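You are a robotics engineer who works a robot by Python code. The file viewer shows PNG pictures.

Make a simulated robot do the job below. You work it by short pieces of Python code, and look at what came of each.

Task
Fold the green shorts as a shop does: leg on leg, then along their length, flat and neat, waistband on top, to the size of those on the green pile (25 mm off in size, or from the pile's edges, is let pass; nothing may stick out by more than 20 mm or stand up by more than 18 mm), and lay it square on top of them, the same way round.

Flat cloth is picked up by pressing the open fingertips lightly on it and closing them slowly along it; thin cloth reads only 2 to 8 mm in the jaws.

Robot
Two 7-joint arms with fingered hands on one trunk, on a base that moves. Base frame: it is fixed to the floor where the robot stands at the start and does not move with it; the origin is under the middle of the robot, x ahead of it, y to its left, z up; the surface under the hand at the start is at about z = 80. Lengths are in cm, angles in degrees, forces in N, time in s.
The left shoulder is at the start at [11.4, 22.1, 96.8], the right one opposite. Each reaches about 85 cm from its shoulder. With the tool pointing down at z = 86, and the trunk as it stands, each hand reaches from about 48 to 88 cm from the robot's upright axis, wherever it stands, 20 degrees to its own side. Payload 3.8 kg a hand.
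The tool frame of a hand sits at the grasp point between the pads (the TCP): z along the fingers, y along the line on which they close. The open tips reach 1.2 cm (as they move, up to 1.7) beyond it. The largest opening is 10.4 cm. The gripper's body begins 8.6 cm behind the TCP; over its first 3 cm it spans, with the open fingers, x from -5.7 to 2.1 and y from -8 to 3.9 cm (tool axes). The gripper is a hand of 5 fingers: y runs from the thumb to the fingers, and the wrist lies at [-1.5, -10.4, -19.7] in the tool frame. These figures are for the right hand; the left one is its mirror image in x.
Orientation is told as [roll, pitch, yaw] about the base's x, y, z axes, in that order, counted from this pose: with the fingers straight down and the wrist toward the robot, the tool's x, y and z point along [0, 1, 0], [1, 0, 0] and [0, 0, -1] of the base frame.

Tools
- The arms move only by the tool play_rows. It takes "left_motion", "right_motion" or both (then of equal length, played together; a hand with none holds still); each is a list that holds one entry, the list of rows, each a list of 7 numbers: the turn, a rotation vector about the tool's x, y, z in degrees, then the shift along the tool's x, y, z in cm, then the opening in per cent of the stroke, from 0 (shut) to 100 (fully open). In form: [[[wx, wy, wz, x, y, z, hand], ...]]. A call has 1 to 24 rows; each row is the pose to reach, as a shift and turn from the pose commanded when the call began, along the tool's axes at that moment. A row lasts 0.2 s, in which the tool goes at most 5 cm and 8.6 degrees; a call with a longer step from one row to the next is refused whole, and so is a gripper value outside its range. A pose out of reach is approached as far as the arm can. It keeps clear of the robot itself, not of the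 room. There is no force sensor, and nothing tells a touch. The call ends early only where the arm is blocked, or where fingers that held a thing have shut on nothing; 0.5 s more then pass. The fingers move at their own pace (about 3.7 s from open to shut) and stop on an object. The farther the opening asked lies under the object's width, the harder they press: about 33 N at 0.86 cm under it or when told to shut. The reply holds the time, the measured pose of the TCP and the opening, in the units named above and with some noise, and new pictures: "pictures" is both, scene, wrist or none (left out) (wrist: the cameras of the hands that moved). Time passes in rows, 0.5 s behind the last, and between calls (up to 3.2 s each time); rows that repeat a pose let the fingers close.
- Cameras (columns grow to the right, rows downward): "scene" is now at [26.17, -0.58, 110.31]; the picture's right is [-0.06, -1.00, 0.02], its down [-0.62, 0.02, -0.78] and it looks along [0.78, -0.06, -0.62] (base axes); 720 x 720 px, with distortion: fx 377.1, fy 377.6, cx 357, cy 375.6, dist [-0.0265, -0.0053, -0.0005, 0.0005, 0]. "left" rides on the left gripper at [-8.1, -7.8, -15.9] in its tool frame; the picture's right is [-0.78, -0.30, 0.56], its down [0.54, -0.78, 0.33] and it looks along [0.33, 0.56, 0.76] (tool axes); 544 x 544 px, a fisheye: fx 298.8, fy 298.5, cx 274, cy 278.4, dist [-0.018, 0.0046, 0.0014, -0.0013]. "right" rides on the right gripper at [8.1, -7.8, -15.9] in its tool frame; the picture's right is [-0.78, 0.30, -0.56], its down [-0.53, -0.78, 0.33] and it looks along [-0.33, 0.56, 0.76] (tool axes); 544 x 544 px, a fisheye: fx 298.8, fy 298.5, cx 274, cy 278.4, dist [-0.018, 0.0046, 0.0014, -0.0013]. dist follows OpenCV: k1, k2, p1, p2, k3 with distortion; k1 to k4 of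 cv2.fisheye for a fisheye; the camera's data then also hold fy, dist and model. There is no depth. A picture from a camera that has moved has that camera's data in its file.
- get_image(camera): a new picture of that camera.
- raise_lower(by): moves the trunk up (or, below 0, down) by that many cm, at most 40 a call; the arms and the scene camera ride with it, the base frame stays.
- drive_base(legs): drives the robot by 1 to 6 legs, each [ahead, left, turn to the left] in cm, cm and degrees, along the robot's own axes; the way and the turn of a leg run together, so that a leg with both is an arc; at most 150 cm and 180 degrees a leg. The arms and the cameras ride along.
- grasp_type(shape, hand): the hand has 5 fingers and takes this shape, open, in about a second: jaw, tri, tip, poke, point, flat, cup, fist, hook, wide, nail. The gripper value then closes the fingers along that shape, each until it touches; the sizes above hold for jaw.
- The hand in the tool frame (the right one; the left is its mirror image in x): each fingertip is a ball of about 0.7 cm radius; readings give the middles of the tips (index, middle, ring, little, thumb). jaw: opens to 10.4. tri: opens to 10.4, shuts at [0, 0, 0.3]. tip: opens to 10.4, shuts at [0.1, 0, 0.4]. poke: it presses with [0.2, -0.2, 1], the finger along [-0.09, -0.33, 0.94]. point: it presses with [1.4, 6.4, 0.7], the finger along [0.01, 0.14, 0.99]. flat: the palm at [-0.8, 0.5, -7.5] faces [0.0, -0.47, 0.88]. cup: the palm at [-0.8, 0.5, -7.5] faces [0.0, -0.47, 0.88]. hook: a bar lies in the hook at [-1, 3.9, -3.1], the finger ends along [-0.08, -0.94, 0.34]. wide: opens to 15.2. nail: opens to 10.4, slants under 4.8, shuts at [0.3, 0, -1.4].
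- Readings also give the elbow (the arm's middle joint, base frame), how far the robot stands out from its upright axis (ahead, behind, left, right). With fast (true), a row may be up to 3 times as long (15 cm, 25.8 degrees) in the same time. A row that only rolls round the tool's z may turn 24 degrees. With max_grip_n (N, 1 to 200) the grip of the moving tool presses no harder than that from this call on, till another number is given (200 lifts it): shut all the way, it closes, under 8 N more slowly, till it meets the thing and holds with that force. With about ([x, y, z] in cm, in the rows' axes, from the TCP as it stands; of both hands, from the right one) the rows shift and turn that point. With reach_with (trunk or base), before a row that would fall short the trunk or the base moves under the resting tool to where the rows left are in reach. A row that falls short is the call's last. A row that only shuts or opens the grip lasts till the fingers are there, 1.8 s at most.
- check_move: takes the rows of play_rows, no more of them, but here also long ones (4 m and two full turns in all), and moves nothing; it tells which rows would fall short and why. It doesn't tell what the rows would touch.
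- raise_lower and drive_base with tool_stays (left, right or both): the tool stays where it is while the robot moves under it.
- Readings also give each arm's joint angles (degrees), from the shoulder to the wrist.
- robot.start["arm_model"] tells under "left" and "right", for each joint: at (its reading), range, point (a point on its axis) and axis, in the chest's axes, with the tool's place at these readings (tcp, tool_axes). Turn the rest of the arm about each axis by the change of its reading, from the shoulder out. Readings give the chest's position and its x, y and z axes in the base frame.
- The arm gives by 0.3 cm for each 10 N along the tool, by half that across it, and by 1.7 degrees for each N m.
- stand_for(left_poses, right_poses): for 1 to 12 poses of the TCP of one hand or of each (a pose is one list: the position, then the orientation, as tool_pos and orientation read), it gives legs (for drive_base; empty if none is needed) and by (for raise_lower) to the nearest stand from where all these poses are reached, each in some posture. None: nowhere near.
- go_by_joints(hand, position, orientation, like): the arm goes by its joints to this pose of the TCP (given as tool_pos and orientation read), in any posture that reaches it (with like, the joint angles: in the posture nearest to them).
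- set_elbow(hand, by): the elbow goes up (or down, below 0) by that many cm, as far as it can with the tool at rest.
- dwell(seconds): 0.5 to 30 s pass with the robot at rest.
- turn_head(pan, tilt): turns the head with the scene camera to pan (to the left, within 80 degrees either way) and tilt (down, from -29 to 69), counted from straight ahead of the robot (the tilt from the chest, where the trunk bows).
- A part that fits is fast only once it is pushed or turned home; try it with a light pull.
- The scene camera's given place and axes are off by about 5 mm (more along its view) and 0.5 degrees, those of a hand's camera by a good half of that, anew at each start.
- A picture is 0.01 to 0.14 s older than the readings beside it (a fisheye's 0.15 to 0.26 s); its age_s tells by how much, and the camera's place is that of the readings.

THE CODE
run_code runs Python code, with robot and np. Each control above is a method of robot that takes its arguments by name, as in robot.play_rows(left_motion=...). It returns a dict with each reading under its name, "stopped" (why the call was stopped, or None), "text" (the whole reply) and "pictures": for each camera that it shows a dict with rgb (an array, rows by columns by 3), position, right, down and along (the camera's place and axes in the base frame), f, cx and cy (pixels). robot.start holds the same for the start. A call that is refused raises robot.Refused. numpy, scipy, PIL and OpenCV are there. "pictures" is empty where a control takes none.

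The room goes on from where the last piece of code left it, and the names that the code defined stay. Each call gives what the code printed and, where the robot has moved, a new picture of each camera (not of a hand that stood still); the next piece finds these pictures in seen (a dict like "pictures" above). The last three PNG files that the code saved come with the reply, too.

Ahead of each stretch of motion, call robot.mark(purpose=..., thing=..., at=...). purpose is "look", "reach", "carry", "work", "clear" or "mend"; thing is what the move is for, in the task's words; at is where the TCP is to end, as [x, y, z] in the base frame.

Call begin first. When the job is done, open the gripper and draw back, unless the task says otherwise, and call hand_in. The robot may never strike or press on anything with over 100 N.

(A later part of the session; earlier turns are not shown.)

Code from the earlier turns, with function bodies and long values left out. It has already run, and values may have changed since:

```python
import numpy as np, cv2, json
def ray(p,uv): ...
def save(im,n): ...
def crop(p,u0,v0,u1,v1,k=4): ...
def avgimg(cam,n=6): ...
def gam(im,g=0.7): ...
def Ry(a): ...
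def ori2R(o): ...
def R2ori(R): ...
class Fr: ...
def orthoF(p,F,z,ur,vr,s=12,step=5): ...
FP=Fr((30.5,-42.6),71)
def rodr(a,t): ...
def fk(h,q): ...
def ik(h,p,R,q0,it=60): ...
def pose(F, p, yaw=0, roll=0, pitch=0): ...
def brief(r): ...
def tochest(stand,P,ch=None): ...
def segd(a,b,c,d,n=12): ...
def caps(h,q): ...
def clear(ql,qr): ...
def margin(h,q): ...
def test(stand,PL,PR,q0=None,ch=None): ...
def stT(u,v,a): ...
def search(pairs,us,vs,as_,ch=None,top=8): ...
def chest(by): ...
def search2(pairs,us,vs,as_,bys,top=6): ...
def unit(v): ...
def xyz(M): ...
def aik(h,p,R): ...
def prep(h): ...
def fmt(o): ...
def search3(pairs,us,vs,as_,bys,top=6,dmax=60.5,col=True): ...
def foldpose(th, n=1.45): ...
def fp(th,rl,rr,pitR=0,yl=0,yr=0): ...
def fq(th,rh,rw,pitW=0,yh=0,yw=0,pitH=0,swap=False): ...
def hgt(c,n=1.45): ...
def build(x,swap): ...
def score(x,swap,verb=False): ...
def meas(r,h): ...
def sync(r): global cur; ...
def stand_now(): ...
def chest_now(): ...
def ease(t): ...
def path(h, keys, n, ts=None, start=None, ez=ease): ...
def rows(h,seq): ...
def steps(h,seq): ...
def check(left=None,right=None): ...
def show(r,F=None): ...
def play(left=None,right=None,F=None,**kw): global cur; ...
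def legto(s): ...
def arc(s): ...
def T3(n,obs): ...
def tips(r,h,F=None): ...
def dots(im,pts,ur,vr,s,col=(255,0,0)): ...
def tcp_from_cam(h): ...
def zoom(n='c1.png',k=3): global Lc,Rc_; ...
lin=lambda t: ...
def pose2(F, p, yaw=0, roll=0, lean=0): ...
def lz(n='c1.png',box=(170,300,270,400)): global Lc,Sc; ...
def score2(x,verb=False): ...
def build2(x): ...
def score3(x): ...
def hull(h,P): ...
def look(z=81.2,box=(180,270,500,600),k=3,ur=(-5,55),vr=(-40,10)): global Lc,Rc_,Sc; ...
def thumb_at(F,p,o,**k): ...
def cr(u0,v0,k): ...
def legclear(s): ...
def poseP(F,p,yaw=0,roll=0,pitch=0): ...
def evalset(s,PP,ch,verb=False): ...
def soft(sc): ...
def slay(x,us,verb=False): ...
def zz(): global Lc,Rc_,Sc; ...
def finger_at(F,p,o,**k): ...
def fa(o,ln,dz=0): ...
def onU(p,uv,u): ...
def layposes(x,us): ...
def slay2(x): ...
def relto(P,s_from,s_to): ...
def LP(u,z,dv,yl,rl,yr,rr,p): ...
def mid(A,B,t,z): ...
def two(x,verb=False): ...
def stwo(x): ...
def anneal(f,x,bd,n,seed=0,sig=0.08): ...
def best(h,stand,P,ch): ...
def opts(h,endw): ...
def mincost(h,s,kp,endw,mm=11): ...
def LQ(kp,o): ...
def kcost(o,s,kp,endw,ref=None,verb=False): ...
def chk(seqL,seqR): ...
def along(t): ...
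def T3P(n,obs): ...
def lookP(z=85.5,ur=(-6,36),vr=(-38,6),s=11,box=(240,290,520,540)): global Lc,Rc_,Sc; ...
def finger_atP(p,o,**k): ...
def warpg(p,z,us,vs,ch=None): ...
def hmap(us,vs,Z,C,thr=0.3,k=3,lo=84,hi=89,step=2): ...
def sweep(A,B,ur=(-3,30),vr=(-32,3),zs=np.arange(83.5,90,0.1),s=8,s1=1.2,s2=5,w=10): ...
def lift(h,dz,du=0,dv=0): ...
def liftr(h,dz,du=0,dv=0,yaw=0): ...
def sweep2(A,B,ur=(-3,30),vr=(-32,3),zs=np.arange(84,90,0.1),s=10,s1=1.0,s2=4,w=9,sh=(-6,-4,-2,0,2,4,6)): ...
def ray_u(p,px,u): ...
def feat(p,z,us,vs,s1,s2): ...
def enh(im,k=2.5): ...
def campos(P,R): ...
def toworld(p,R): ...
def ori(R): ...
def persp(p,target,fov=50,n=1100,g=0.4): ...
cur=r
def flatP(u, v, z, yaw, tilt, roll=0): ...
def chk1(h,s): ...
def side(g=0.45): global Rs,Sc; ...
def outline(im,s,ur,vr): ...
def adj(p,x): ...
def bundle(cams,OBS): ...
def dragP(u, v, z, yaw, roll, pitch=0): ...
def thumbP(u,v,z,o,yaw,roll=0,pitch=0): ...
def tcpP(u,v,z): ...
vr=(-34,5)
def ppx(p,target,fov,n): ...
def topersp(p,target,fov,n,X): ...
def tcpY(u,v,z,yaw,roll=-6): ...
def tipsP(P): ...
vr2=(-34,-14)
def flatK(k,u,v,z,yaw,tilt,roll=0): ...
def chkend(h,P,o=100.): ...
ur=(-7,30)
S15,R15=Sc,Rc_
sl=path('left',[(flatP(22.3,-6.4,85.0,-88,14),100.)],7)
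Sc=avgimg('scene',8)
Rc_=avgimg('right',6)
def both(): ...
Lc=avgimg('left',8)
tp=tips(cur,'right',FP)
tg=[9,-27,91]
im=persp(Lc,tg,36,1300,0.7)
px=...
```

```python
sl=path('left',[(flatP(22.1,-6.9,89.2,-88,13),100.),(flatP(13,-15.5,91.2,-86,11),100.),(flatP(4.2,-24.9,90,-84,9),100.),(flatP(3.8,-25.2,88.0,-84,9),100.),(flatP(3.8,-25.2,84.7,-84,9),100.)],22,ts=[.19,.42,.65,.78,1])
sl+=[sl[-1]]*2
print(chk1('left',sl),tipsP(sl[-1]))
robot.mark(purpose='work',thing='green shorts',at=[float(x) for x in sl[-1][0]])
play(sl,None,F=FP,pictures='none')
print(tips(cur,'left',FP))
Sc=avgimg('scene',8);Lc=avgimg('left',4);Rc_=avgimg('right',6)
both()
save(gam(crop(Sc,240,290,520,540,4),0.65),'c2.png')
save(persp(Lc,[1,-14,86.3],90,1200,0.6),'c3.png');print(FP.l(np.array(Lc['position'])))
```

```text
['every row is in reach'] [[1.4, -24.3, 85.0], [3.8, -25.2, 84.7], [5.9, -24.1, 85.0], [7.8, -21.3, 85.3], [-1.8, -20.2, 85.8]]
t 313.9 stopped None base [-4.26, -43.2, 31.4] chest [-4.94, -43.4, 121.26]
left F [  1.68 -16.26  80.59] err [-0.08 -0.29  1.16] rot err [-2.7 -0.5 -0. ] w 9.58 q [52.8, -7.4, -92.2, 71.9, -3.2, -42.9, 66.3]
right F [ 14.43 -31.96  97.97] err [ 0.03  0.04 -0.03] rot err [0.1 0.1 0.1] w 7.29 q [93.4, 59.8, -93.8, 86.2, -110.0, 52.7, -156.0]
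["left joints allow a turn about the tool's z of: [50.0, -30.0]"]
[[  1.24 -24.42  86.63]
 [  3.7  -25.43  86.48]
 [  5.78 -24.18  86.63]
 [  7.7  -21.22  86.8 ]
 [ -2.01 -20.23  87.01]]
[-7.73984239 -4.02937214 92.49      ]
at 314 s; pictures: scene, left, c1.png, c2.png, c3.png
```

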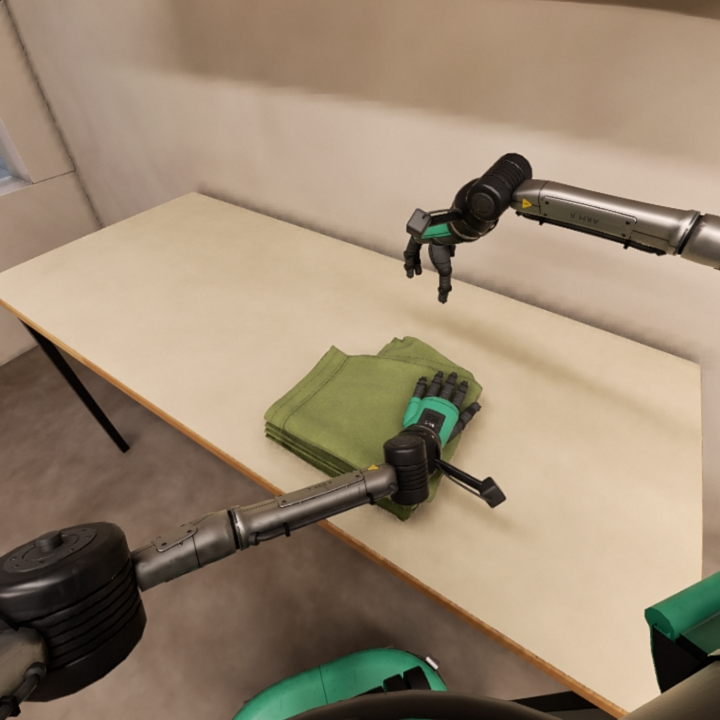

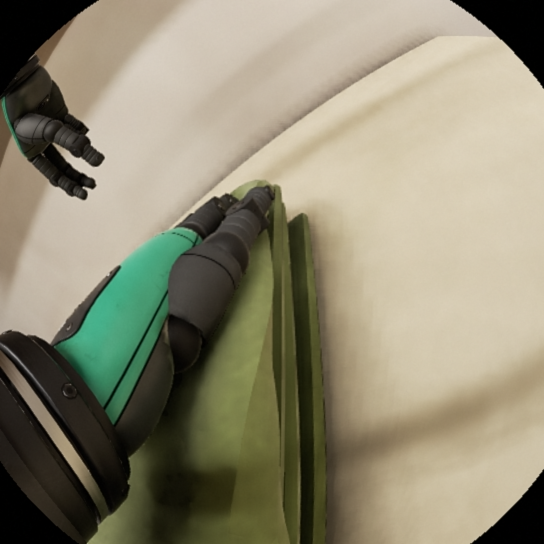

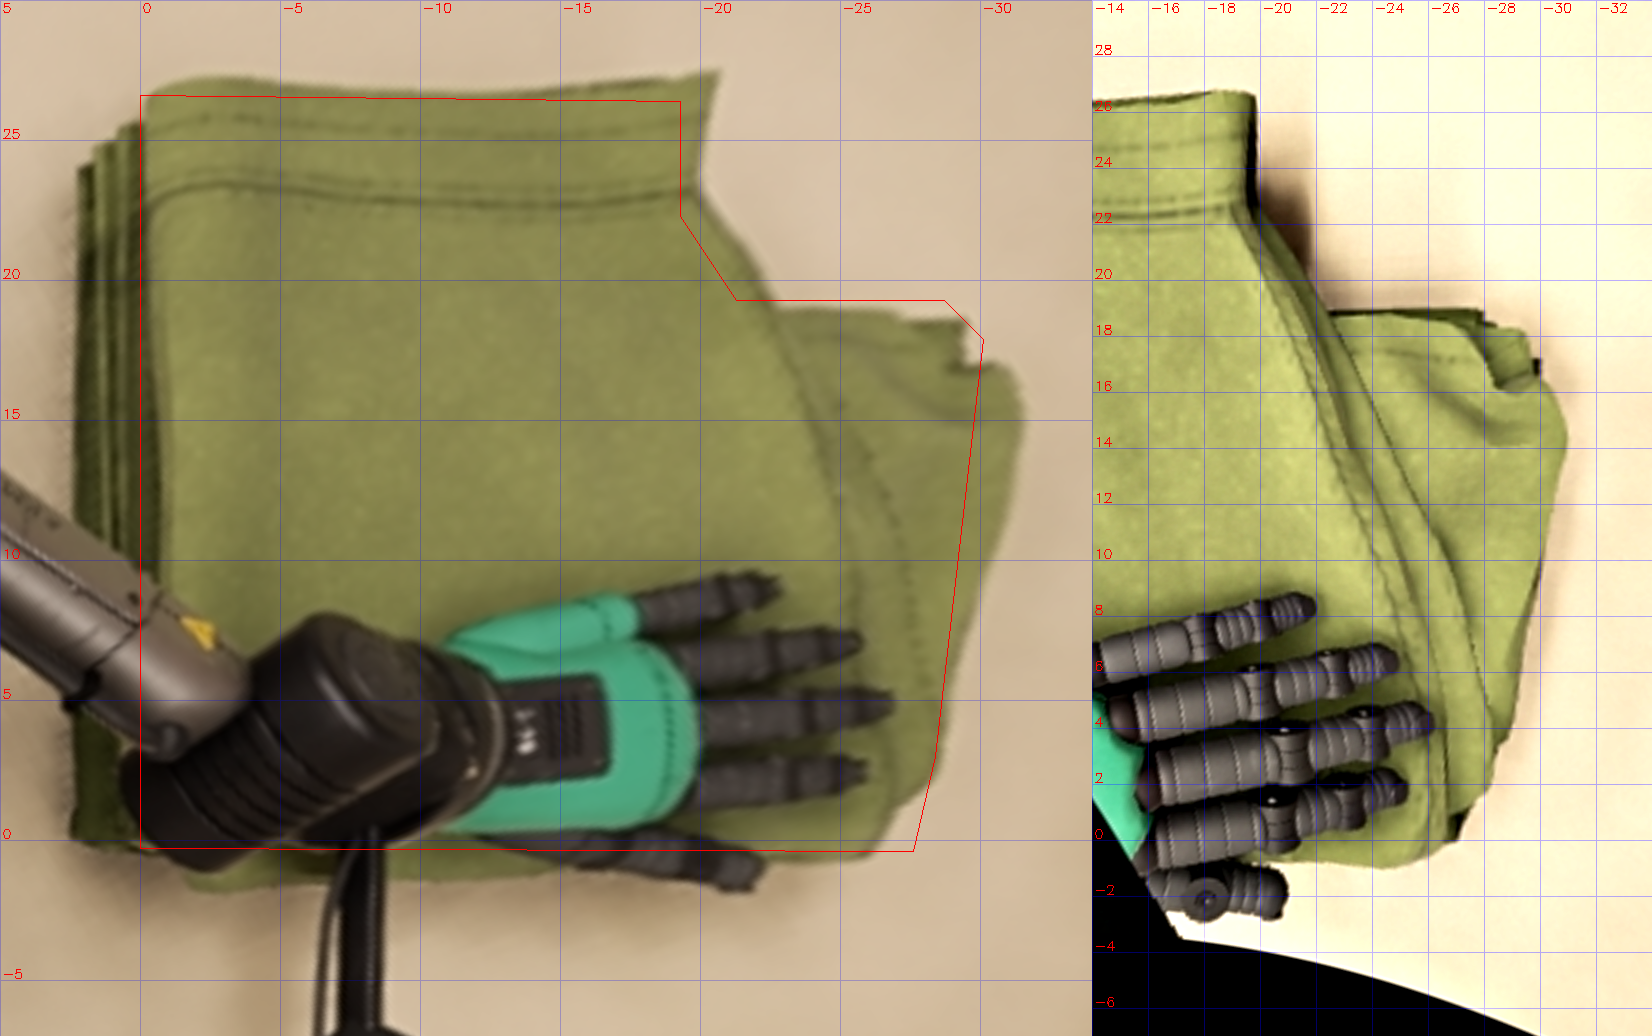

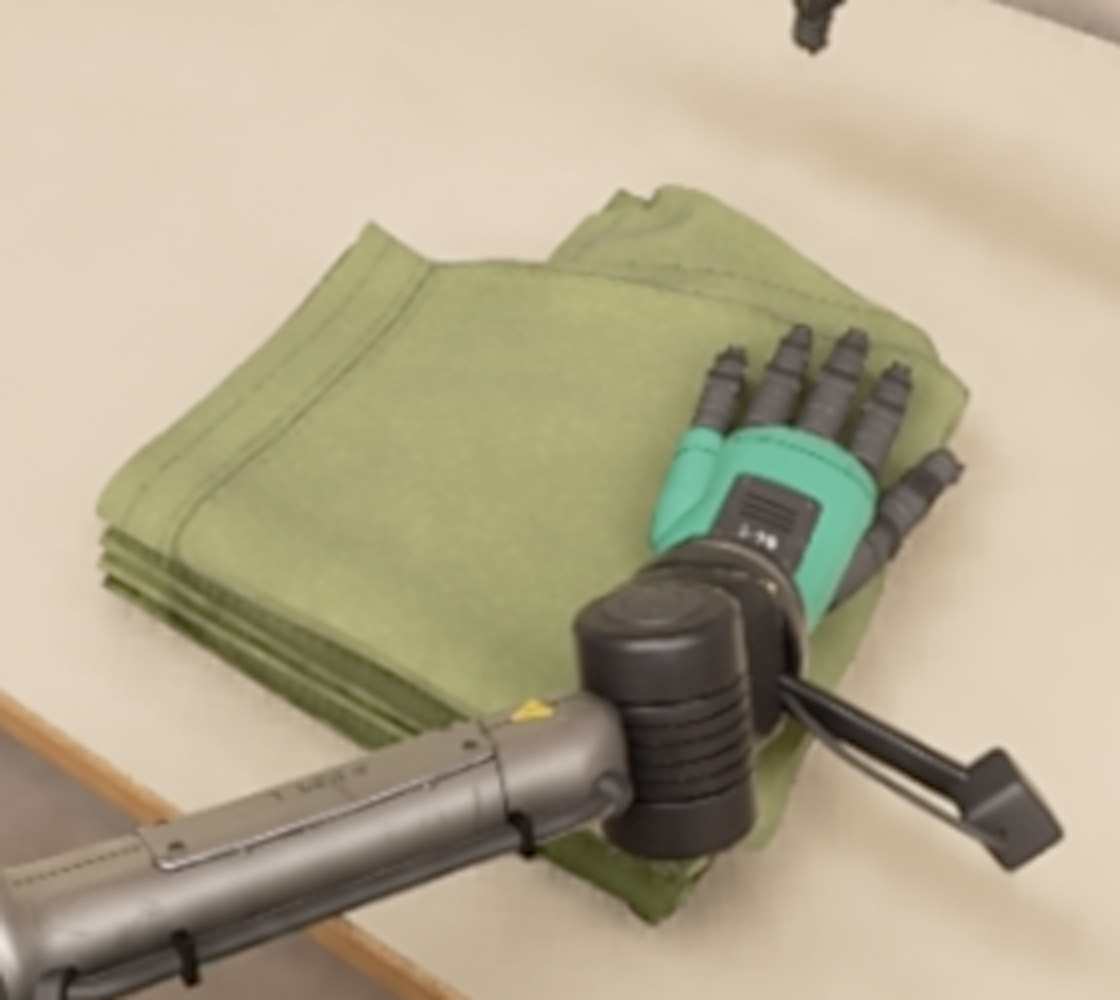

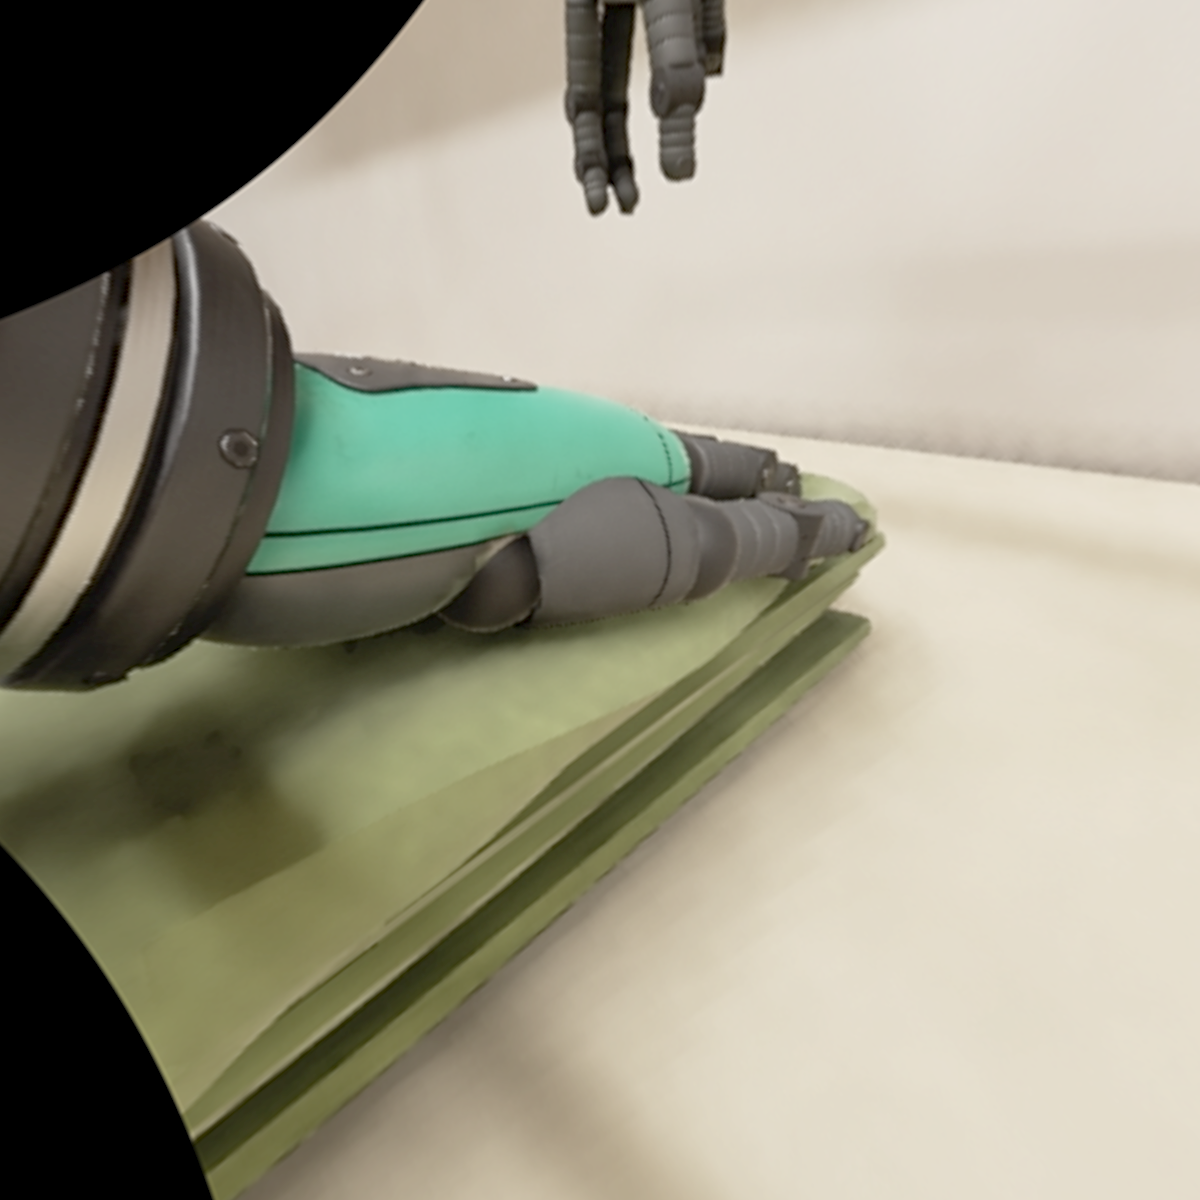

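```python
sl=path('left',[(flatP(3.9,-25.0,89.8,-84,9),100.),(flatP(12,-15,91.5,-86,10),100.),(flatP(22.2,-3.6,89.6,-88,9),100.)],16,ts=[.3,.63,1])
print(chk1('left',sl),tipsP(sl[-1]))
robot.mark(purpose='clear',thing='green shorts',at=[float(x) for x in sl[-1][0]])
play(sl,None,F=FP,pictures='none')
Sc=avgimg('scene',8);Lc=avgimg('left',8);Rc_=avgimg('right',6)
both()
tp=tips(cur,'right',FP);print(FP.l(np.array(Lc['position'])))
tg=[9,-27,91]
im=persp(Lc,tg,36,1300,0.7)
for x,y in topersp(Lc,tg,36,1300,tp): cv2.circle(im,(int(x),int(y)),28,(255,0,0),1)
for z in (86,87,88,89):
    px=topersp(Lc,tg,36,1300,np.array([[u,v,z] for u,v in [(-1,-23.5),(1,-25.5),(4,-25.5),(8,-24.5),(12,-22.5),(16,-21),(20,-19.3)]]))
    cv2.polylines(im,[px.astype(np.int32)],False,(0,0,255),1);cv2.putText(im,str(z),tuple(px[0].astype(int)+[5,5]),0,0.6,(0,0,255),1)
save(im,'c2.png')
save(persp(Lc,[11,-4,86.3],80,1400,0.6),'c3.png')
```

```text
['every row is in reach'] [[19.9, -2.5, 89.9], [22.2, -3.6, 89.6], [24.3, -2.6, 89.9], [26.5, 0.0, 90.2], [16.9, 1.8, 90.7]]
t 317.7 stopped None base [-4.27, -43.2, 31.4] chest [-4.8, -43.41, 121.3]
left F [20.78  5.78 84.41] err [-0.02  0.03  0.08] rot err [0.2 0.1 0.1] w 0.0 q [60.3, 49.7, -91.9, 117.8, 14.1, -30.1, 52.7]
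right F [ 14.47 -32.09  97.89] err [ 0.07 -0.09 -0.11] rot err [0.2 0.1 0.1] w 7.29 q [93.4, 59.8, -93.8, 86.2, -110.0, 52.7, -156.0]
["left joints allow a turn about the tool's z of: [310.0, -130.0]"]
[12.30442202 18.01754974 97.        ]
at 318 s; pictures: scene, left, c1.png, c2.png, c3.png
```

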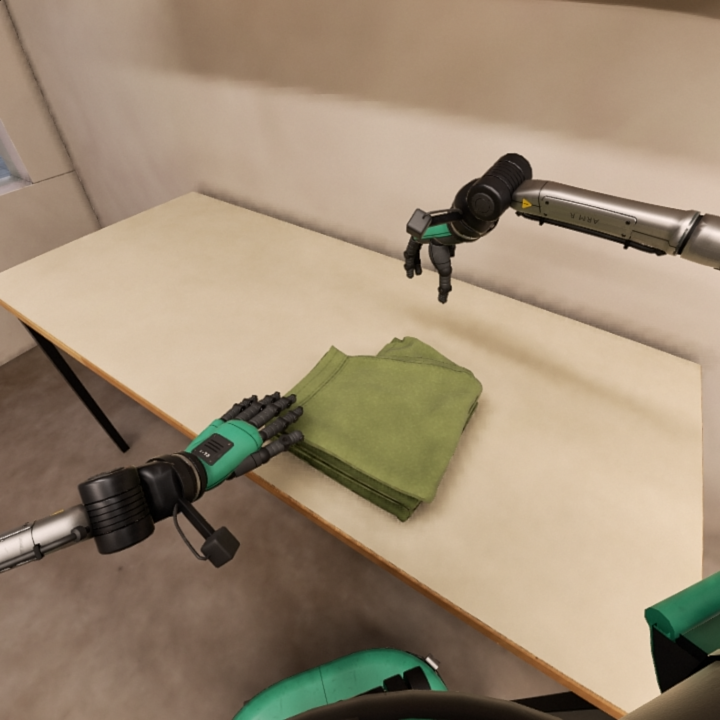

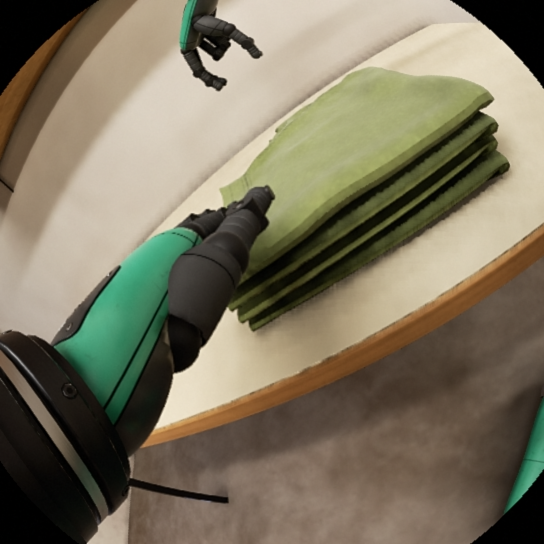

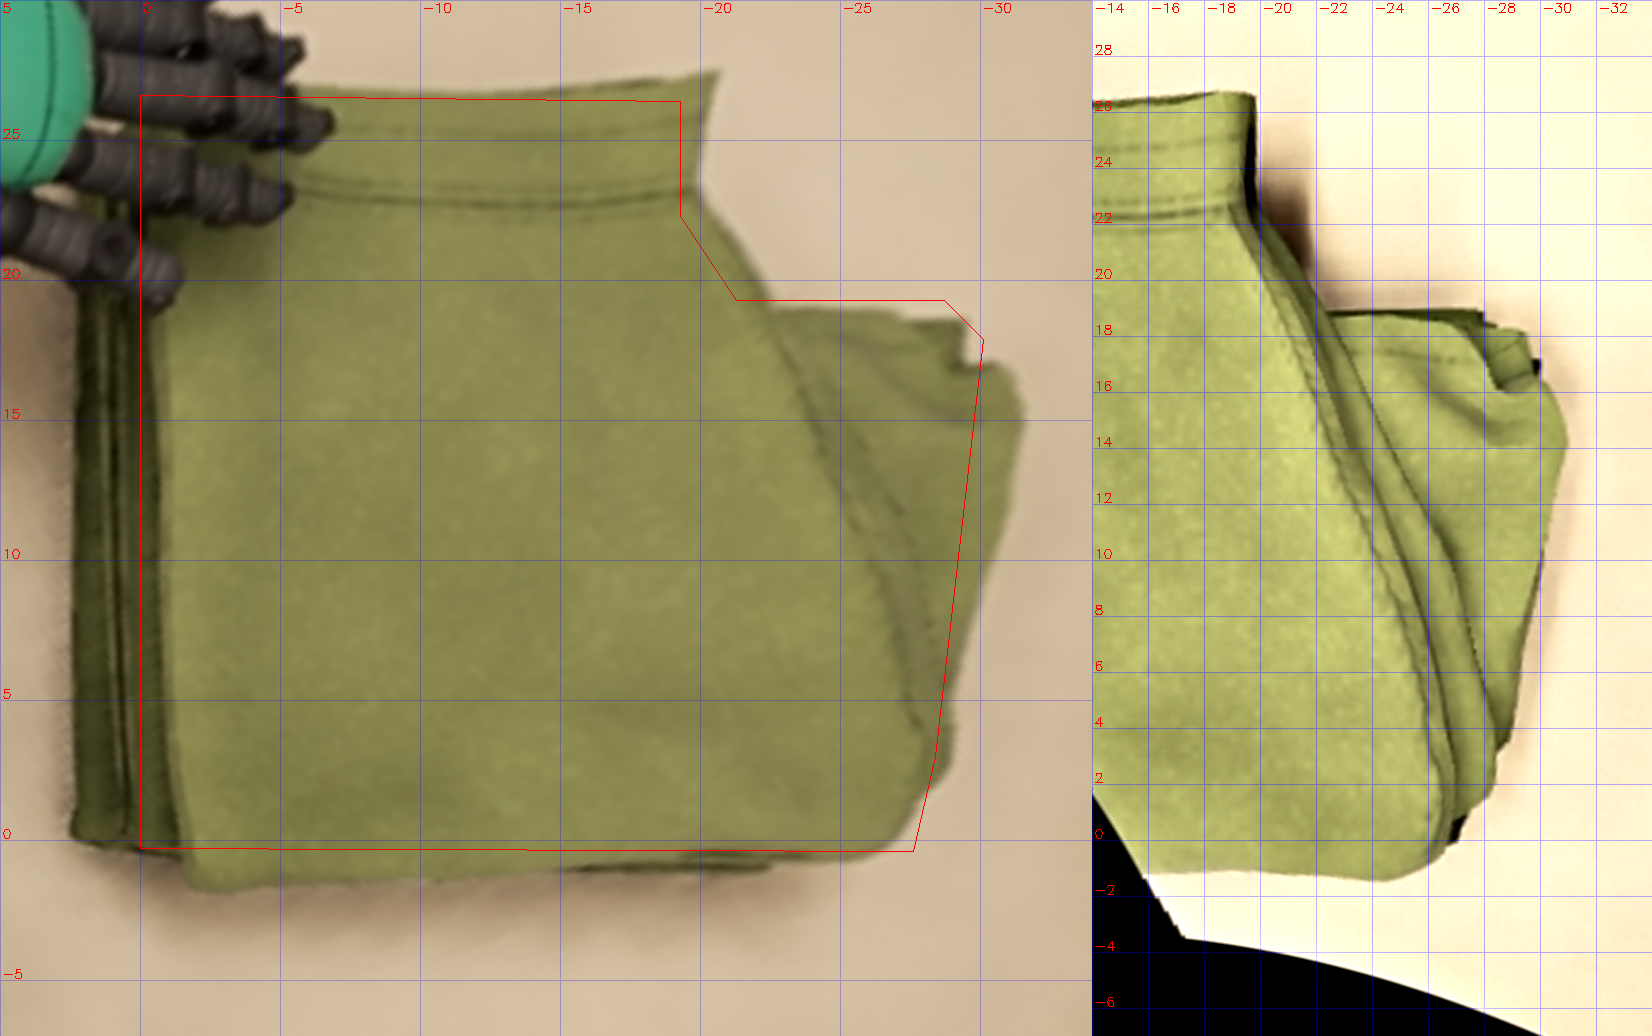

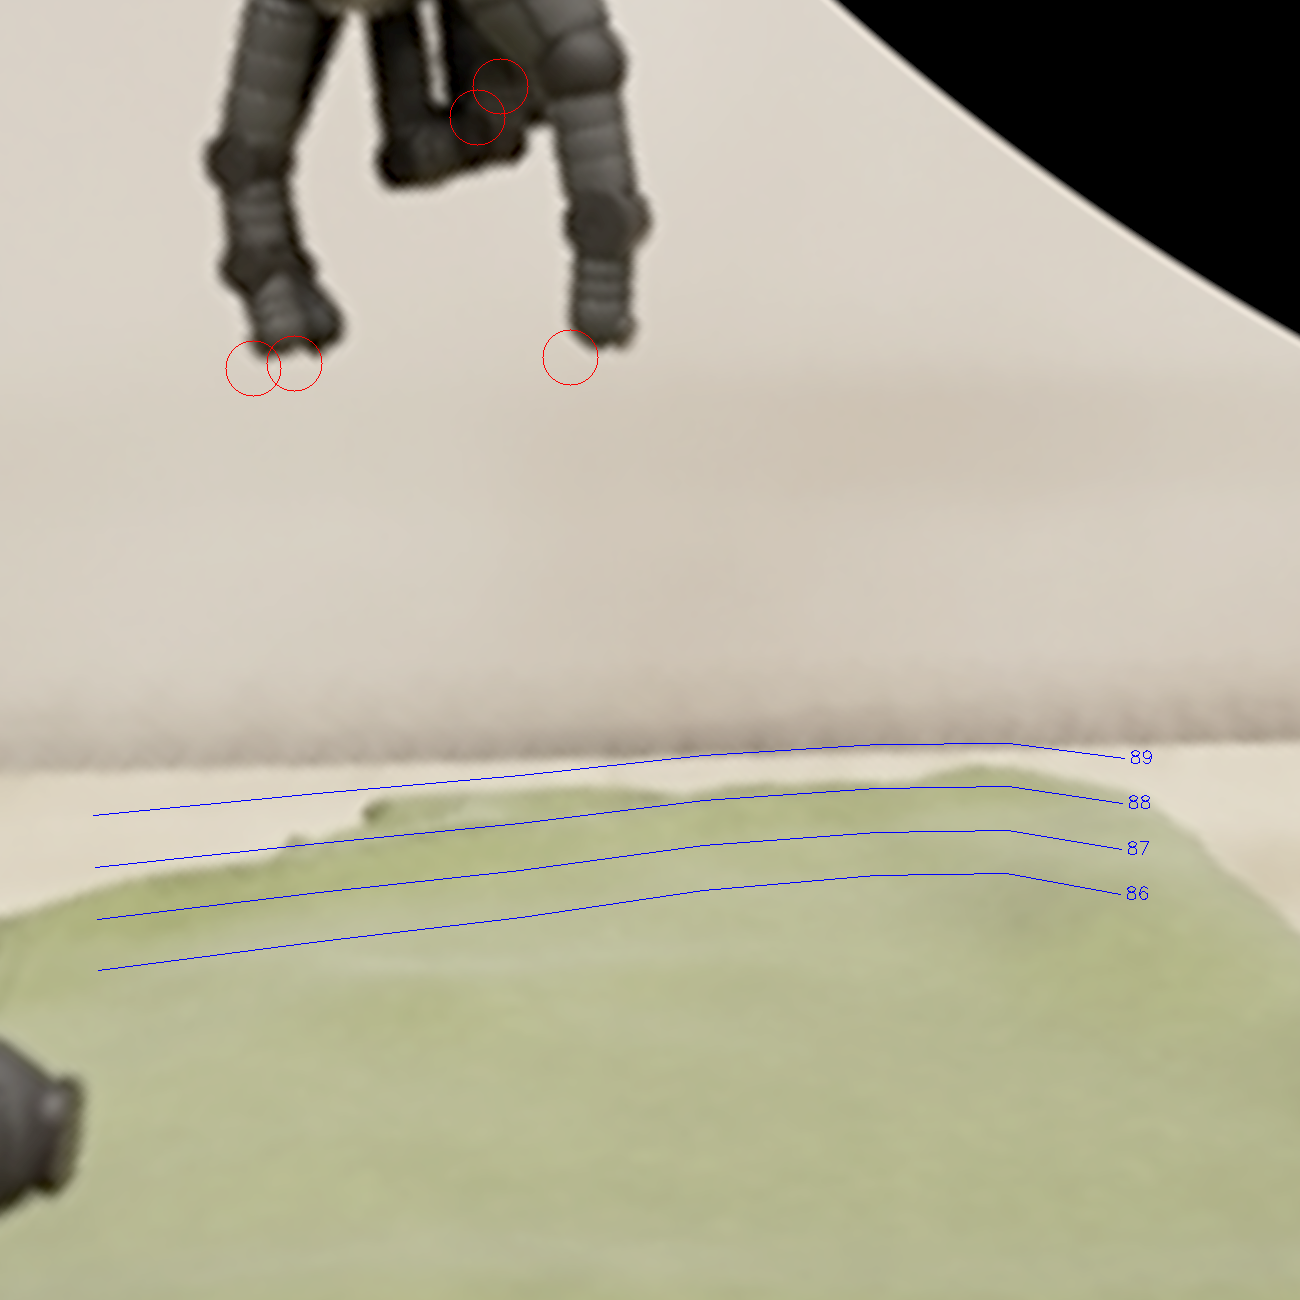

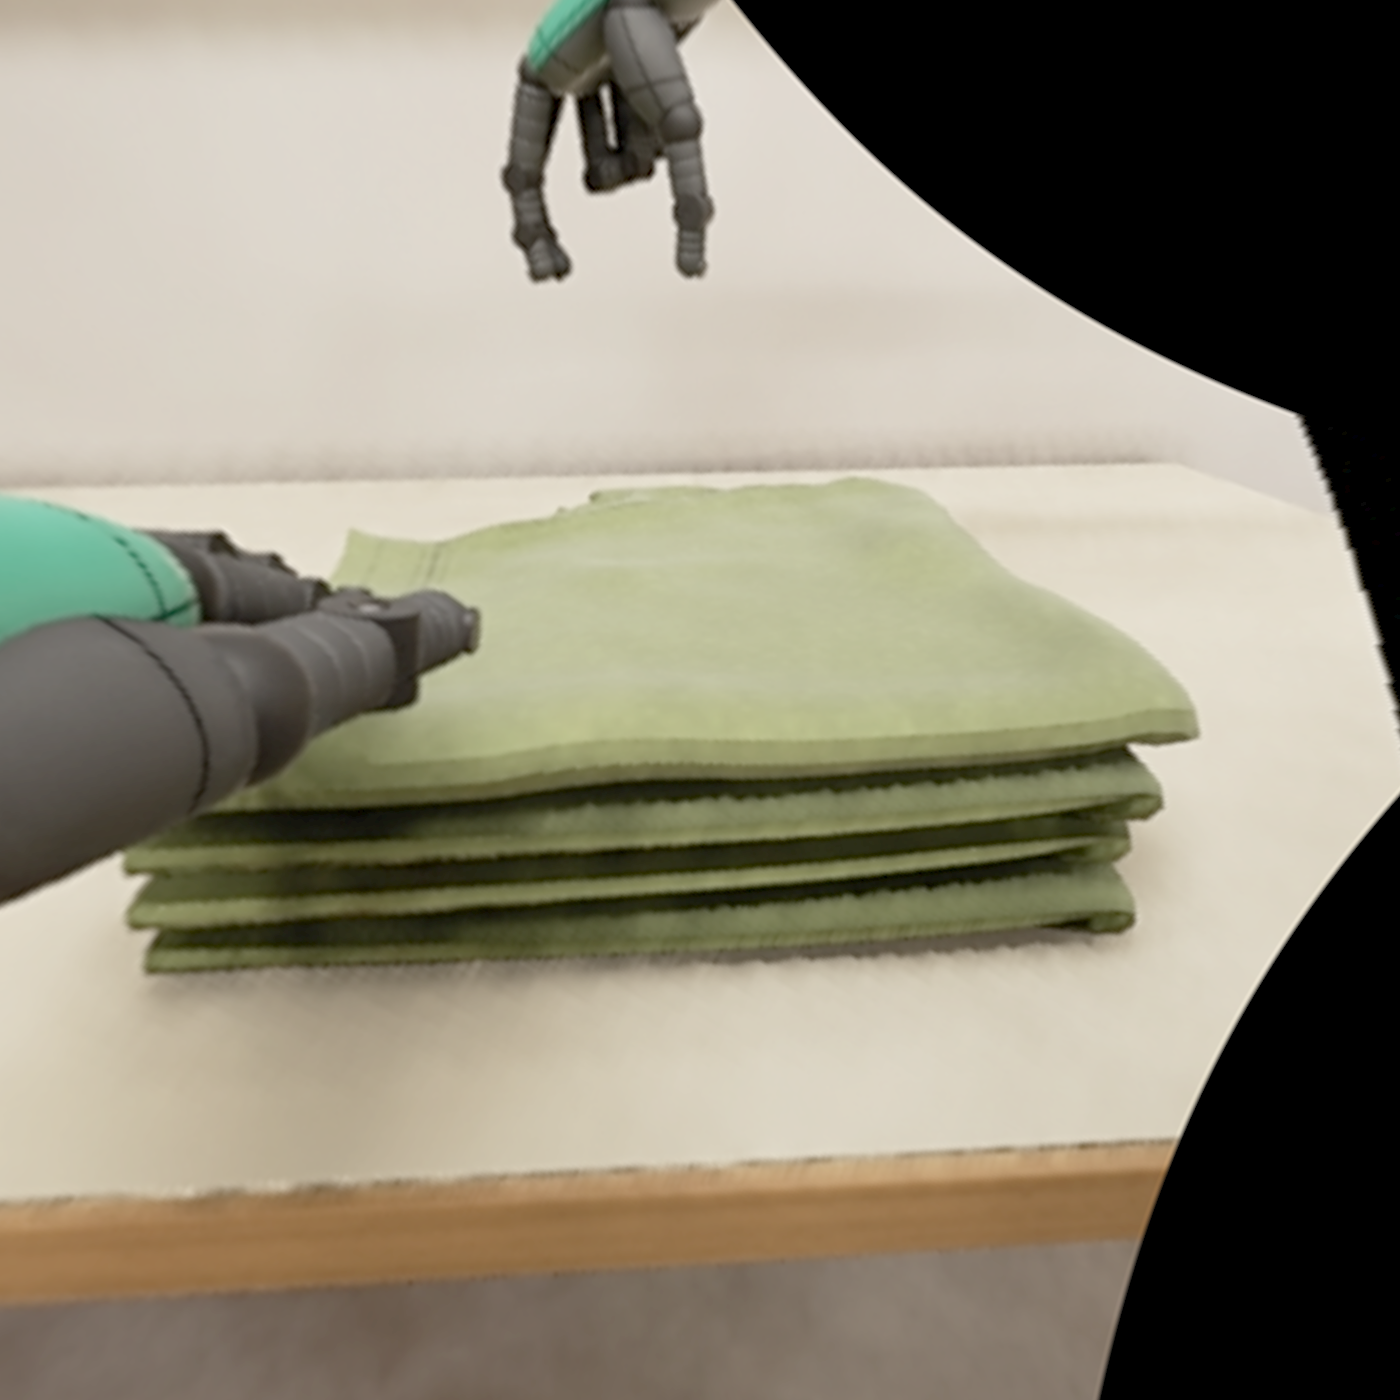

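```python
L28,S28,R28=Lc,Sc,Rc_
g=ppx(Lc,[11,-4,86.3],80,1400)
def onv(p,px,v):
    o=FP.l(np.array(p['position']));d=FP.R.T@ray(p,px)[0];return (o+d*(v-o[1])/d[1]).round(2)
for nm,xy,v in [('top band',(125,866),0),('top fold',(1163,803),0),('mid band',(127,920),0),('mid fold',(1130,848),0),('low band',(145,968),0),('low fold',(1135,917),0),('our corner',(1198,736),-1.8),('our corner',(1198,736),-2.5)]:
    print(nm,onv(Lc,g(*xy),v))
save(np.hstack([enh(persp(Lc,[-0.5,-1.5,84],24,800,0.7),1.4),enh(persp(Sc,[-0.5,-1.5,84],10,800,0.7),1.4)]),'c1.png')
save(np.hstack([enh(persp(Lc,[26,-1.5,83.5],24,800,0.6),1.4),enh(persp(S15,[26,-1.5,83.5],10,800,0.7),1.4)]),'c2.png')
```

```text
top band [25.84  0.   83.97]
top fold [-1.13  0.   84.83]
mid band [26.29  0.   82.24]
mid fold [-0.56  0.   83.39]
low band [26.3   0.   80.59]
low fold [-1.27  0.   80.95]
our corner [-2.94 -1.8  85.82]
our corner [-3.48 -2.5  85.43]
at 318 s; pictures: c1.png, c2.png
```

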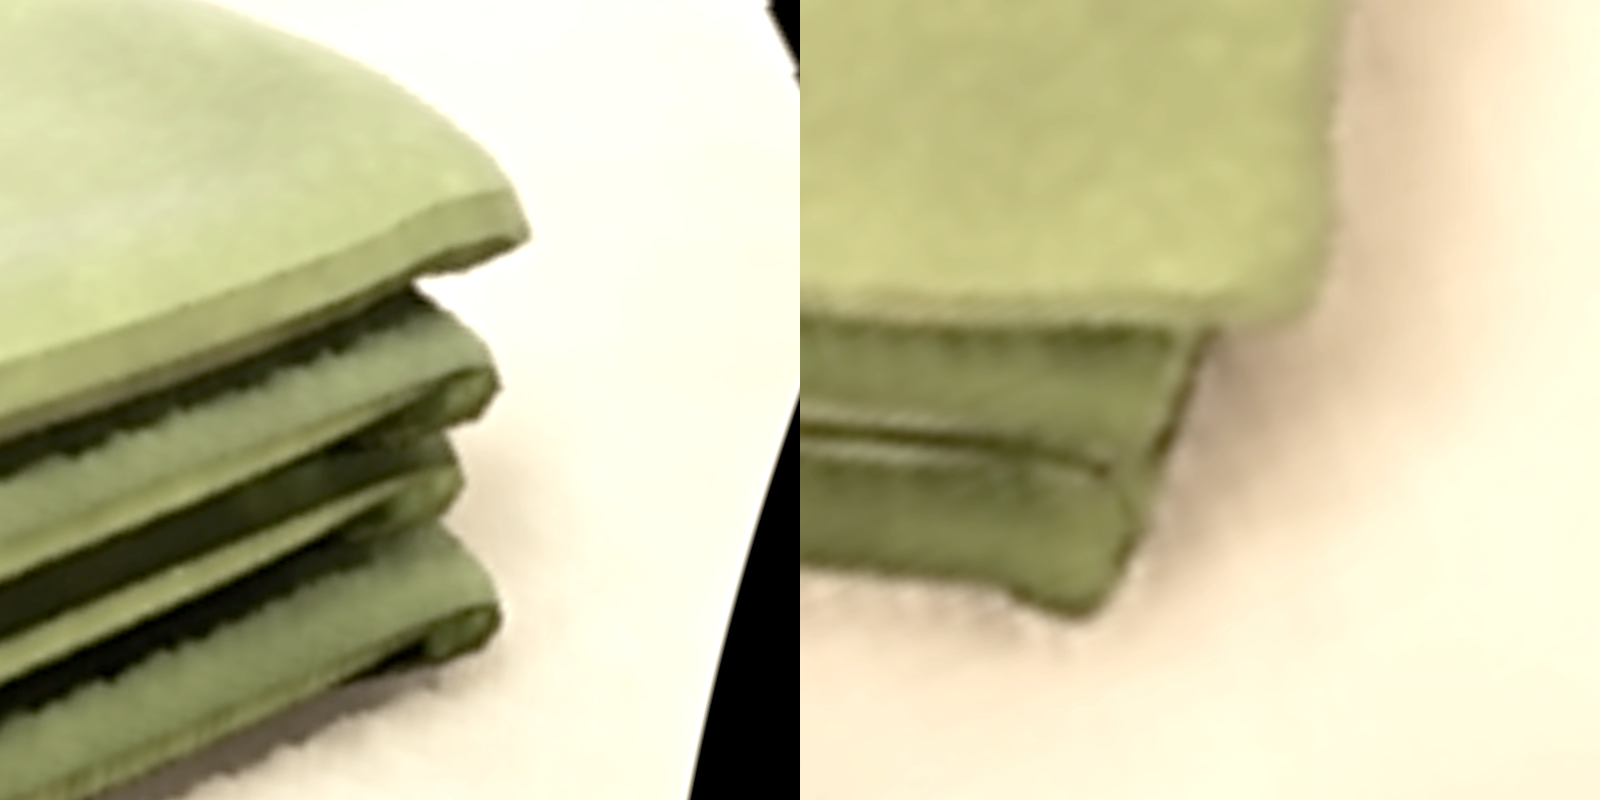

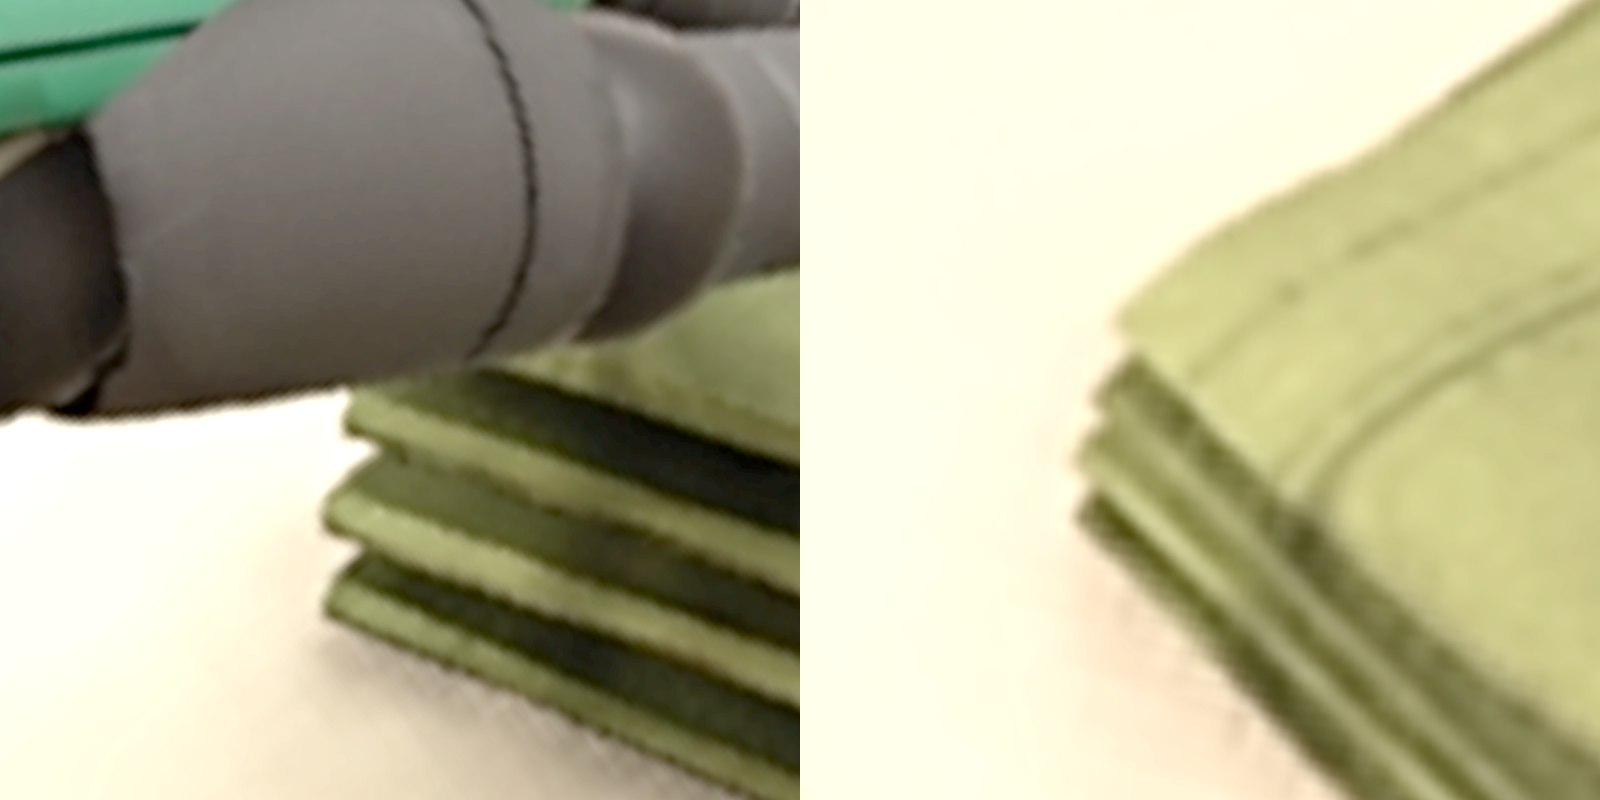

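```python
P=flatK(4,28.4,-19.3,85.6,-81,8)
print(tipsP(P),FP.l(P[0]+P[1]@[1.5,-10.4,-19.7]).round(1),FP.l(P[0]+P[1]@[-8.1,-7.8,-15.9]).round(1))
sl=path('left',[(flatK(4,24,-10,91.0,-84,9),100.),(flatK(4,28.4,-18.6,89.4,-81,8),100.),(P,100.)],15,ts=[.38,.72,1])
print(chk1('left',sl))
robot.mark(purpose='work',thing='green shorts',at=[float(x) for x in sl[-1][0]])
play(sl,None,F=FP,pictures='none')
print(tips(cur,'left',FP))
Sc=avgimg('scene',6);Lc=avgimg('left',6);Rc_=avgimg('right',6)
ur4=(16,34);vr4=(-27,-11)
save(np.hstack([enh(orthoF(q,FP,85.5,ur4,vr4,s=45,step=1),1.5) for q in (R28,Rc_)]),'c1.png')
save(persp(Lc,[26.5,-17,85.5],50,1100,0.6),'c2.png')
```

```text
[[31.9, -23.2, 84.9], [34.3, -24.0, 84.6], [36.3, -22.8, 84.9], [38.1, -19.9, 85.2], [28.4, -19.3, 85.6]] [30.7  1.6 94.2] [21.8 -3.6 91.5]
['every row is in reach']
t 321.1 stopped None base [-4.27, -43.2, 31.4] chest [-4.76, -43.42, 121.31]
left F [ 31.84 -14.99  79.22] err [ 0.08 -0.01  0.  ] rot err [ 0.2 -0.1  0. ] w 0.0 q [73.3, 5.5, -106.3, 47.7, 48.7, -7.2, 39.4]
right F [ 14.47 -32.12  97.86] err [ 0.07 -0.12 -0.14] rot err [0.2 0.1 0.1] w 7.29 q [93.4, 59.8, -93.8, 86.2, -110.0, 52.7, -156.0]
["left joints allow a turn about the tool's z of: [0.0, 0.0]"]
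[[ 32.03 -23.13  84.35]
 [ 34.21 -24.02  84.64]
 [ 36.43 -22.86  84.88]
 [ 38.23 -19.99  85.2 ]
 [ 28.42 -19.36  85.53]]
at 321 s; pictures: scene, left, c1.png, c2.png
```

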